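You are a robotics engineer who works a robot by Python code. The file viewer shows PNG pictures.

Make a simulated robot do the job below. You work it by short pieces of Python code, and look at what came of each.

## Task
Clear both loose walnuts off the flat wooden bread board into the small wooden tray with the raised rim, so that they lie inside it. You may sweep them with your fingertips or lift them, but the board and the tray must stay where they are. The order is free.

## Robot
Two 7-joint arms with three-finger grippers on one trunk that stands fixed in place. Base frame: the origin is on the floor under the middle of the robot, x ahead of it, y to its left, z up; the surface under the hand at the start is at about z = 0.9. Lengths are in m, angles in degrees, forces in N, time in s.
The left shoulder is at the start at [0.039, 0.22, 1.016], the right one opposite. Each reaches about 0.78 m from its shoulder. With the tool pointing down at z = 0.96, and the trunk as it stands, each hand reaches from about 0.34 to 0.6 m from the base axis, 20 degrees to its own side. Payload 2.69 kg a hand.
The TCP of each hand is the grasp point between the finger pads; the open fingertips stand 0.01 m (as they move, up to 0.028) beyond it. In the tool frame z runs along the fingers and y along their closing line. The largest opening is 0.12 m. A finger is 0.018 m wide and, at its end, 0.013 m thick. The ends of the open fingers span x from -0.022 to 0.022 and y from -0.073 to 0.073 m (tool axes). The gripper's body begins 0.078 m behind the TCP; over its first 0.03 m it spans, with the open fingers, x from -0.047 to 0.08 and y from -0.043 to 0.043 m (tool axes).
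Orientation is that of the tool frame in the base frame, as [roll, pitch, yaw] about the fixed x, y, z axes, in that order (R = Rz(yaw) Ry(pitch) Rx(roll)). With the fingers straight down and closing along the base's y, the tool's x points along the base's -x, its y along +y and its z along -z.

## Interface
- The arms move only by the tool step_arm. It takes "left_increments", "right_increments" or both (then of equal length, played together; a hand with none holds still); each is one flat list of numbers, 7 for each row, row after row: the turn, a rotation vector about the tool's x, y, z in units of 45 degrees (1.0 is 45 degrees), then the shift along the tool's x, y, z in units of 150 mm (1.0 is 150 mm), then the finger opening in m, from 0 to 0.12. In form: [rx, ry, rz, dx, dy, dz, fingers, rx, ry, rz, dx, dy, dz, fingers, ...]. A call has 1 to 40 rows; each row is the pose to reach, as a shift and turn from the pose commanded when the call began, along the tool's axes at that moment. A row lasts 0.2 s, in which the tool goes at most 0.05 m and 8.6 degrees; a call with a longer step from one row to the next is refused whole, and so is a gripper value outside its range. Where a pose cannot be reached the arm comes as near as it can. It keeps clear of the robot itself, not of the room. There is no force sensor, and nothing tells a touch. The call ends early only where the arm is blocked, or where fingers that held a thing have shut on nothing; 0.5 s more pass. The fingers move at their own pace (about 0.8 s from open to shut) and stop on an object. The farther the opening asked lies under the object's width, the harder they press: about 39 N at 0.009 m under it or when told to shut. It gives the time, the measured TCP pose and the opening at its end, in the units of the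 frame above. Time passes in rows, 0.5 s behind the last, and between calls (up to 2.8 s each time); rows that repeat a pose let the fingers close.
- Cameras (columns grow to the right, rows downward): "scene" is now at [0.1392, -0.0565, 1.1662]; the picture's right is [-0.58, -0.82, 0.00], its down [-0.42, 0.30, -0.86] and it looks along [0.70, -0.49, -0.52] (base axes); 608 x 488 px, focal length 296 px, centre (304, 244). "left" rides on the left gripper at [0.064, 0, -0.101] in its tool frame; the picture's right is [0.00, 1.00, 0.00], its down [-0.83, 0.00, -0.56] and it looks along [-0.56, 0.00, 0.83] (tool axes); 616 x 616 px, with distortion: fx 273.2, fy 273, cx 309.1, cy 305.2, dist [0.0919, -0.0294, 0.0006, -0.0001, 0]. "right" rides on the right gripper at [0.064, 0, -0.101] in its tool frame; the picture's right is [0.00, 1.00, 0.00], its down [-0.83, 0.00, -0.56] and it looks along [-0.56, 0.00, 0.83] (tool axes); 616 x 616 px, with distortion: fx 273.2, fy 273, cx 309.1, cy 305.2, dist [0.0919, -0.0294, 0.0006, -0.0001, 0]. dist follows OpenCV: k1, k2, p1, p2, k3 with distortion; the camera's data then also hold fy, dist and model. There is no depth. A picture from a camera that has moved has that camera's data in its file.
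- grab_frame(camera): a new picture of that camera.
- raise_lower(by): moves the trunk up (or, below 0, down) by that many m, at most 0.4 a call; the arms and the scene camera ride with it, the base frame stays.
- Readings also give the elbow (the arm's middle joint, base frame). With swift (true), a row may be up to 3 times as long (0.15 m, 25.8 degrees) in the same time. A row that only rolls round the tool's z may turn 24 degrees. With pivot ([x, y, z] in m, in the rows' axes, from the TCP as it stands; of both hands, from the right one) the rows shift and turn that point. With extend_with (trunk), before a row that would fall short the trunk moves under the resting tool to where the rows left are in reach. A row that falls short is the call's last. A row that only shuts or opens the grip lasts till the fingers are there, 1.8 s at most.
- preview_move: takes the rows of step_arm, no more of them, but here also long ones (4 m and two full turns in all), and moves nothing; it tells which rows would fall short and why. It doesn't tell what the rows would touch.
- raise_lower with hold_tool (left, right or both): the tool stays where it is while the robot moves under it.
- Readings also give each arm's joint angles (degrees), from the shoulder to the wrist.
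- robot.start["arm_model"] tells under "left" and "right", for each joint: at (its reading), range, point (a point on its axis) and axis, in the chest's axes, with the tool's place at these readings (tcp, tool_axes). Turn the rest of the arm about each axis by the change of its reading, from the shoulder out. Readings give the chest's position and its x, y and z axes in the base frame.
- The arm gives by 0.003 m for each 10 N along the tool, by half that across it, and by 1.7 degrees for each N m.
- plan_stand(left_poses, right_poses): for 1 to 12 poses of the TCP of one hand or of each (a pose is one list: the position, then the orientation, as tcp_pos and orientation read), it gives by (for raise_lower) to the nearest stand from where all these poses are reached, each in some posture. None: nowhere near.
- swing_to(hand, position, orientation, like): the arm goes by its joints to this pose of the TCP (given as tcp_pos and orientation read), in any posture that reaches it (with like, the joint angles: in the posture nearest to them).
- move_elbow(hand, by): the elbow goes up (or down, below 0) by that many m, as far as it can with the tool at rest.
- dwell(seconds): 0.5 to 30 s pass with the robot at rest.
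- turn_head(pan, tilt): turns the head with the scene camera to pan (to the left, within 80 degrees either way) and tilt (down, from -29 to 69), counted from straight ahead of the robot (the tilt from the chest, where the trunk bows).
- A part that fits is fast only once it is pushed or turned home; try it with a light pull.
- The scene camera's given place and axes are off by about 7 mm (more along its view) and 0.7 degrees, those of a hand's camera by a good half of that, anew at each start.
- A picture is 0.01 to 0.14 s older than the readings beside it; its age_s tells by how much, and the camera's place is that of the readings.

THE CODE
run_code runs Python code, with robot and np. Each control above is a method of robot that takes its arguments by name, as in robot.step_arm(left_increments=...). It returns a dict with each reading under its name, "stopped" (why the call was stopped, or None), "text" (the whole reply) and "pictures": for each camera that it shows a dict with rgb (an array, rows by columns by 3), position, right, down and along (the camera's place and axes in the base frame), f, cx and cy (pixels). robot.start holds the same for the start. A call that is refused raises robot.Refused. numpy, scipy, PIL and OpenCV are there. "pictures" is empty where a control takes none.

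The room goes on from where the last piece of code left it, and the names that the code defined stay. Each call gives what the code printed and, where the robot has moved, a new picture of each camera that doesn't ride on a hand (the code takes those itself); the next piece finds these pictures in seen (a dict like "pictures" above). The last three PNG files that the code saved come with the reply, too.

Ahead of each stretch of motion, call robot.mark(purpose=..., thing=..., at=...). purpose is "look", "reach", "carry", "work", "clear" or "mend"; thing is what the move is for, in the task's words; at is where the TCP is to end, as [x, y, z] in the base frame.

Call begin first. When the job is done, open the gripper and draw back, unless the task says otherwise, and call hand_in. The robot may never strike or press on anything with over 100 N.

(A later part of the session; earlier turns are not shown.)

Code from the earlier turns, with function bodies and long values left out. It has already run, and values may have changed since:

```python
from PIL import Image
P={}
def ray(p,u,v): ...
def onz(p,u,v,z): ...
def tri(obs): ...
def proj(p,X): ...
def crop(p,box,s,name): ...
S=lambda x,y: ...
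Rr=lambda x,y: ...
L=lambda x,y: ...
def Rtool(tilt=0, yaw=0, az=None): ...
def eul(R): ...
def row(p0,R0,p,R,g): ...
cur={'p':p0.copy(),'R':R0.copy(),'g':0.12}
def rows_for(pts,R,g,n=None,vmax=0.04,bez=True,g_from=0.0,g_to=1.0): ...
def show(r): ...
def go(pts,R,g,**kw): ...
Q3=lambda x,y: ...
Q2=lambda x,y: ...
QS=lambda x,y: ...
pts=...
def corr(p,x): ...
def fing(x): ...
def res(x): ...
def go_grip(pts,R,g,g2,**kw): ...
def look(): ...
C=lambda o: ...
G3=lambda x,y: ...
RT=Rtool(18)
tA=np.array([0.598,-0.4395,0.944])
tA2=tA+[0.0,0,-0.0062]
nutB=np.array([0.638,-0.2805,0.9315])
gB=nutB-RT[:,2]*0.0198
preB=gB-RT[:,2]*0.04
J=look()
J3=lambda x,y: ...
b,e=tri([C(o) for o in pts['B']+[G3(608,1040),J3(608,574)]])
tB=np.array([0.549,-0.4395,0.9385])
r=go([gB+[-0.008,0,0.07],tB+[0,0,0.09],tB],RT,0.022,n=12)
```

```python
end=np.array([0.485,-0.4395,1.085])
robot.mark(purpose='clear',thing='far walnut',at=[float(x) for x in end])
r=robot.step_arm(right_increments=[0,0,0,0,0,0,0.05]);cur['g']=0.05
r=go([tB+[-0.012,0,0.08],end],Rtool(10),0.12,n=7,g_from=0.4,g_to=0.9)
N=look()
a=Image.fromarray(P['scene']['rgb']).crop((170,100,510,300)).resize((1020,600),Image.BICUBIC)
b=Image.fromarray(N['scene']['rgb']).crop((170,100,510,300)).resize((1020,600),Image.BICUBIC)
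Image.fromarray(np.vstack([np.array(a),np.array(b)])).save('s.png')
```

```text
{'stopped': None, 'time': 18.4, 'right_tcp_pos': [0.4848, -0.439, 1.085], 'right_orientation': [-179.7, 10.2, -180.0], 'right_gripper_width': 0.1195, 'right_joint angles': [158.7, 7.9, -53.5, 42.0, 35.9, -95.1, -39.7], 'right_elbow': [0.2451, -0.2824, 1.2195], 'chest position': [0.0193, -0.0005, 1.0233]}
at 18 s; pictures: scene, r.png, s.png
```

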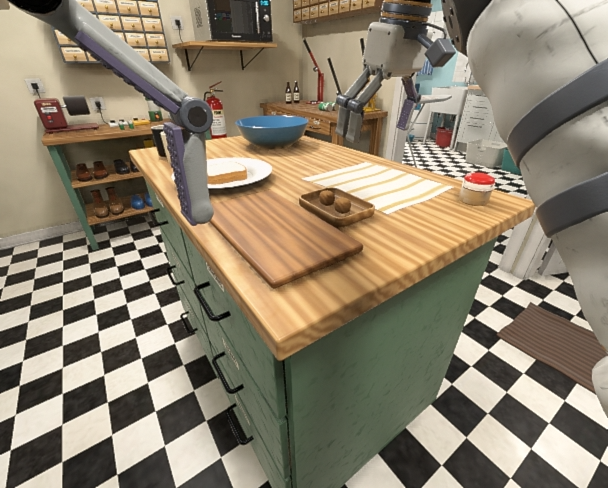

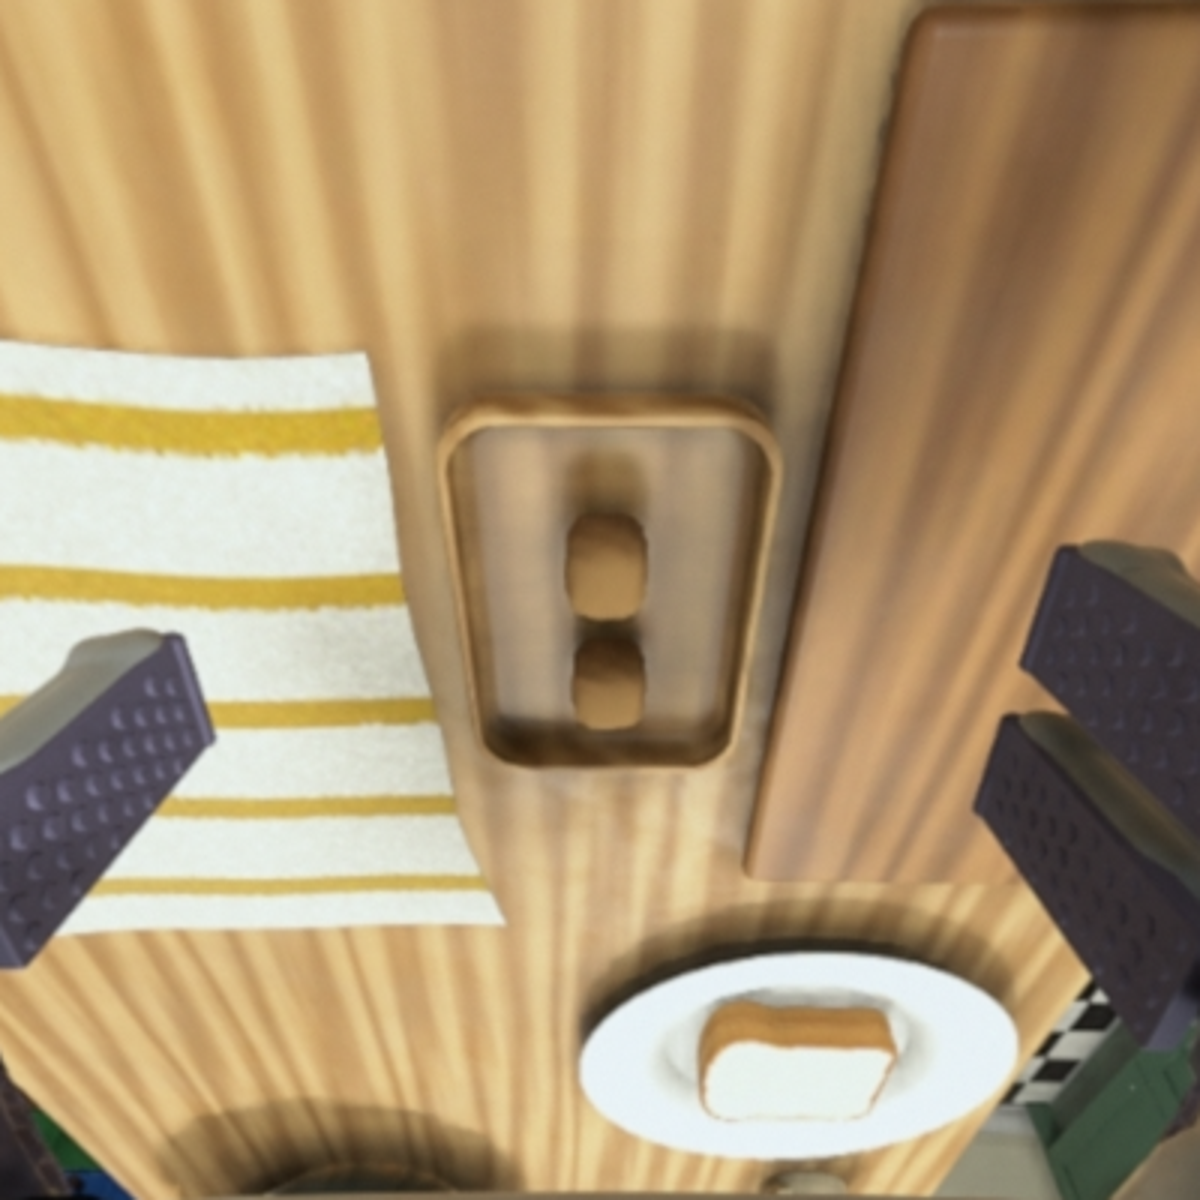

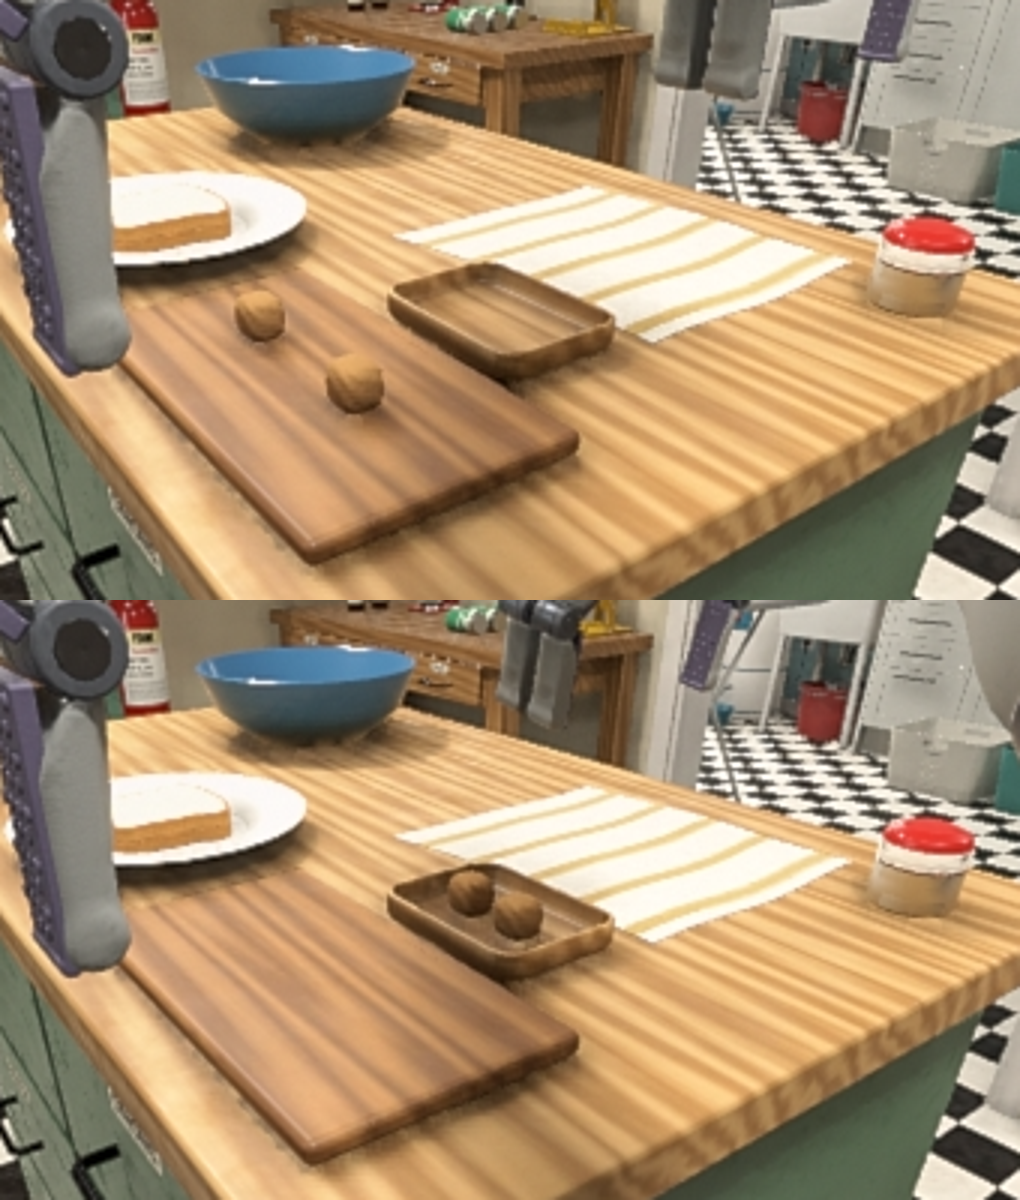

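Request:
hand_in()

```text
Handed in.
```

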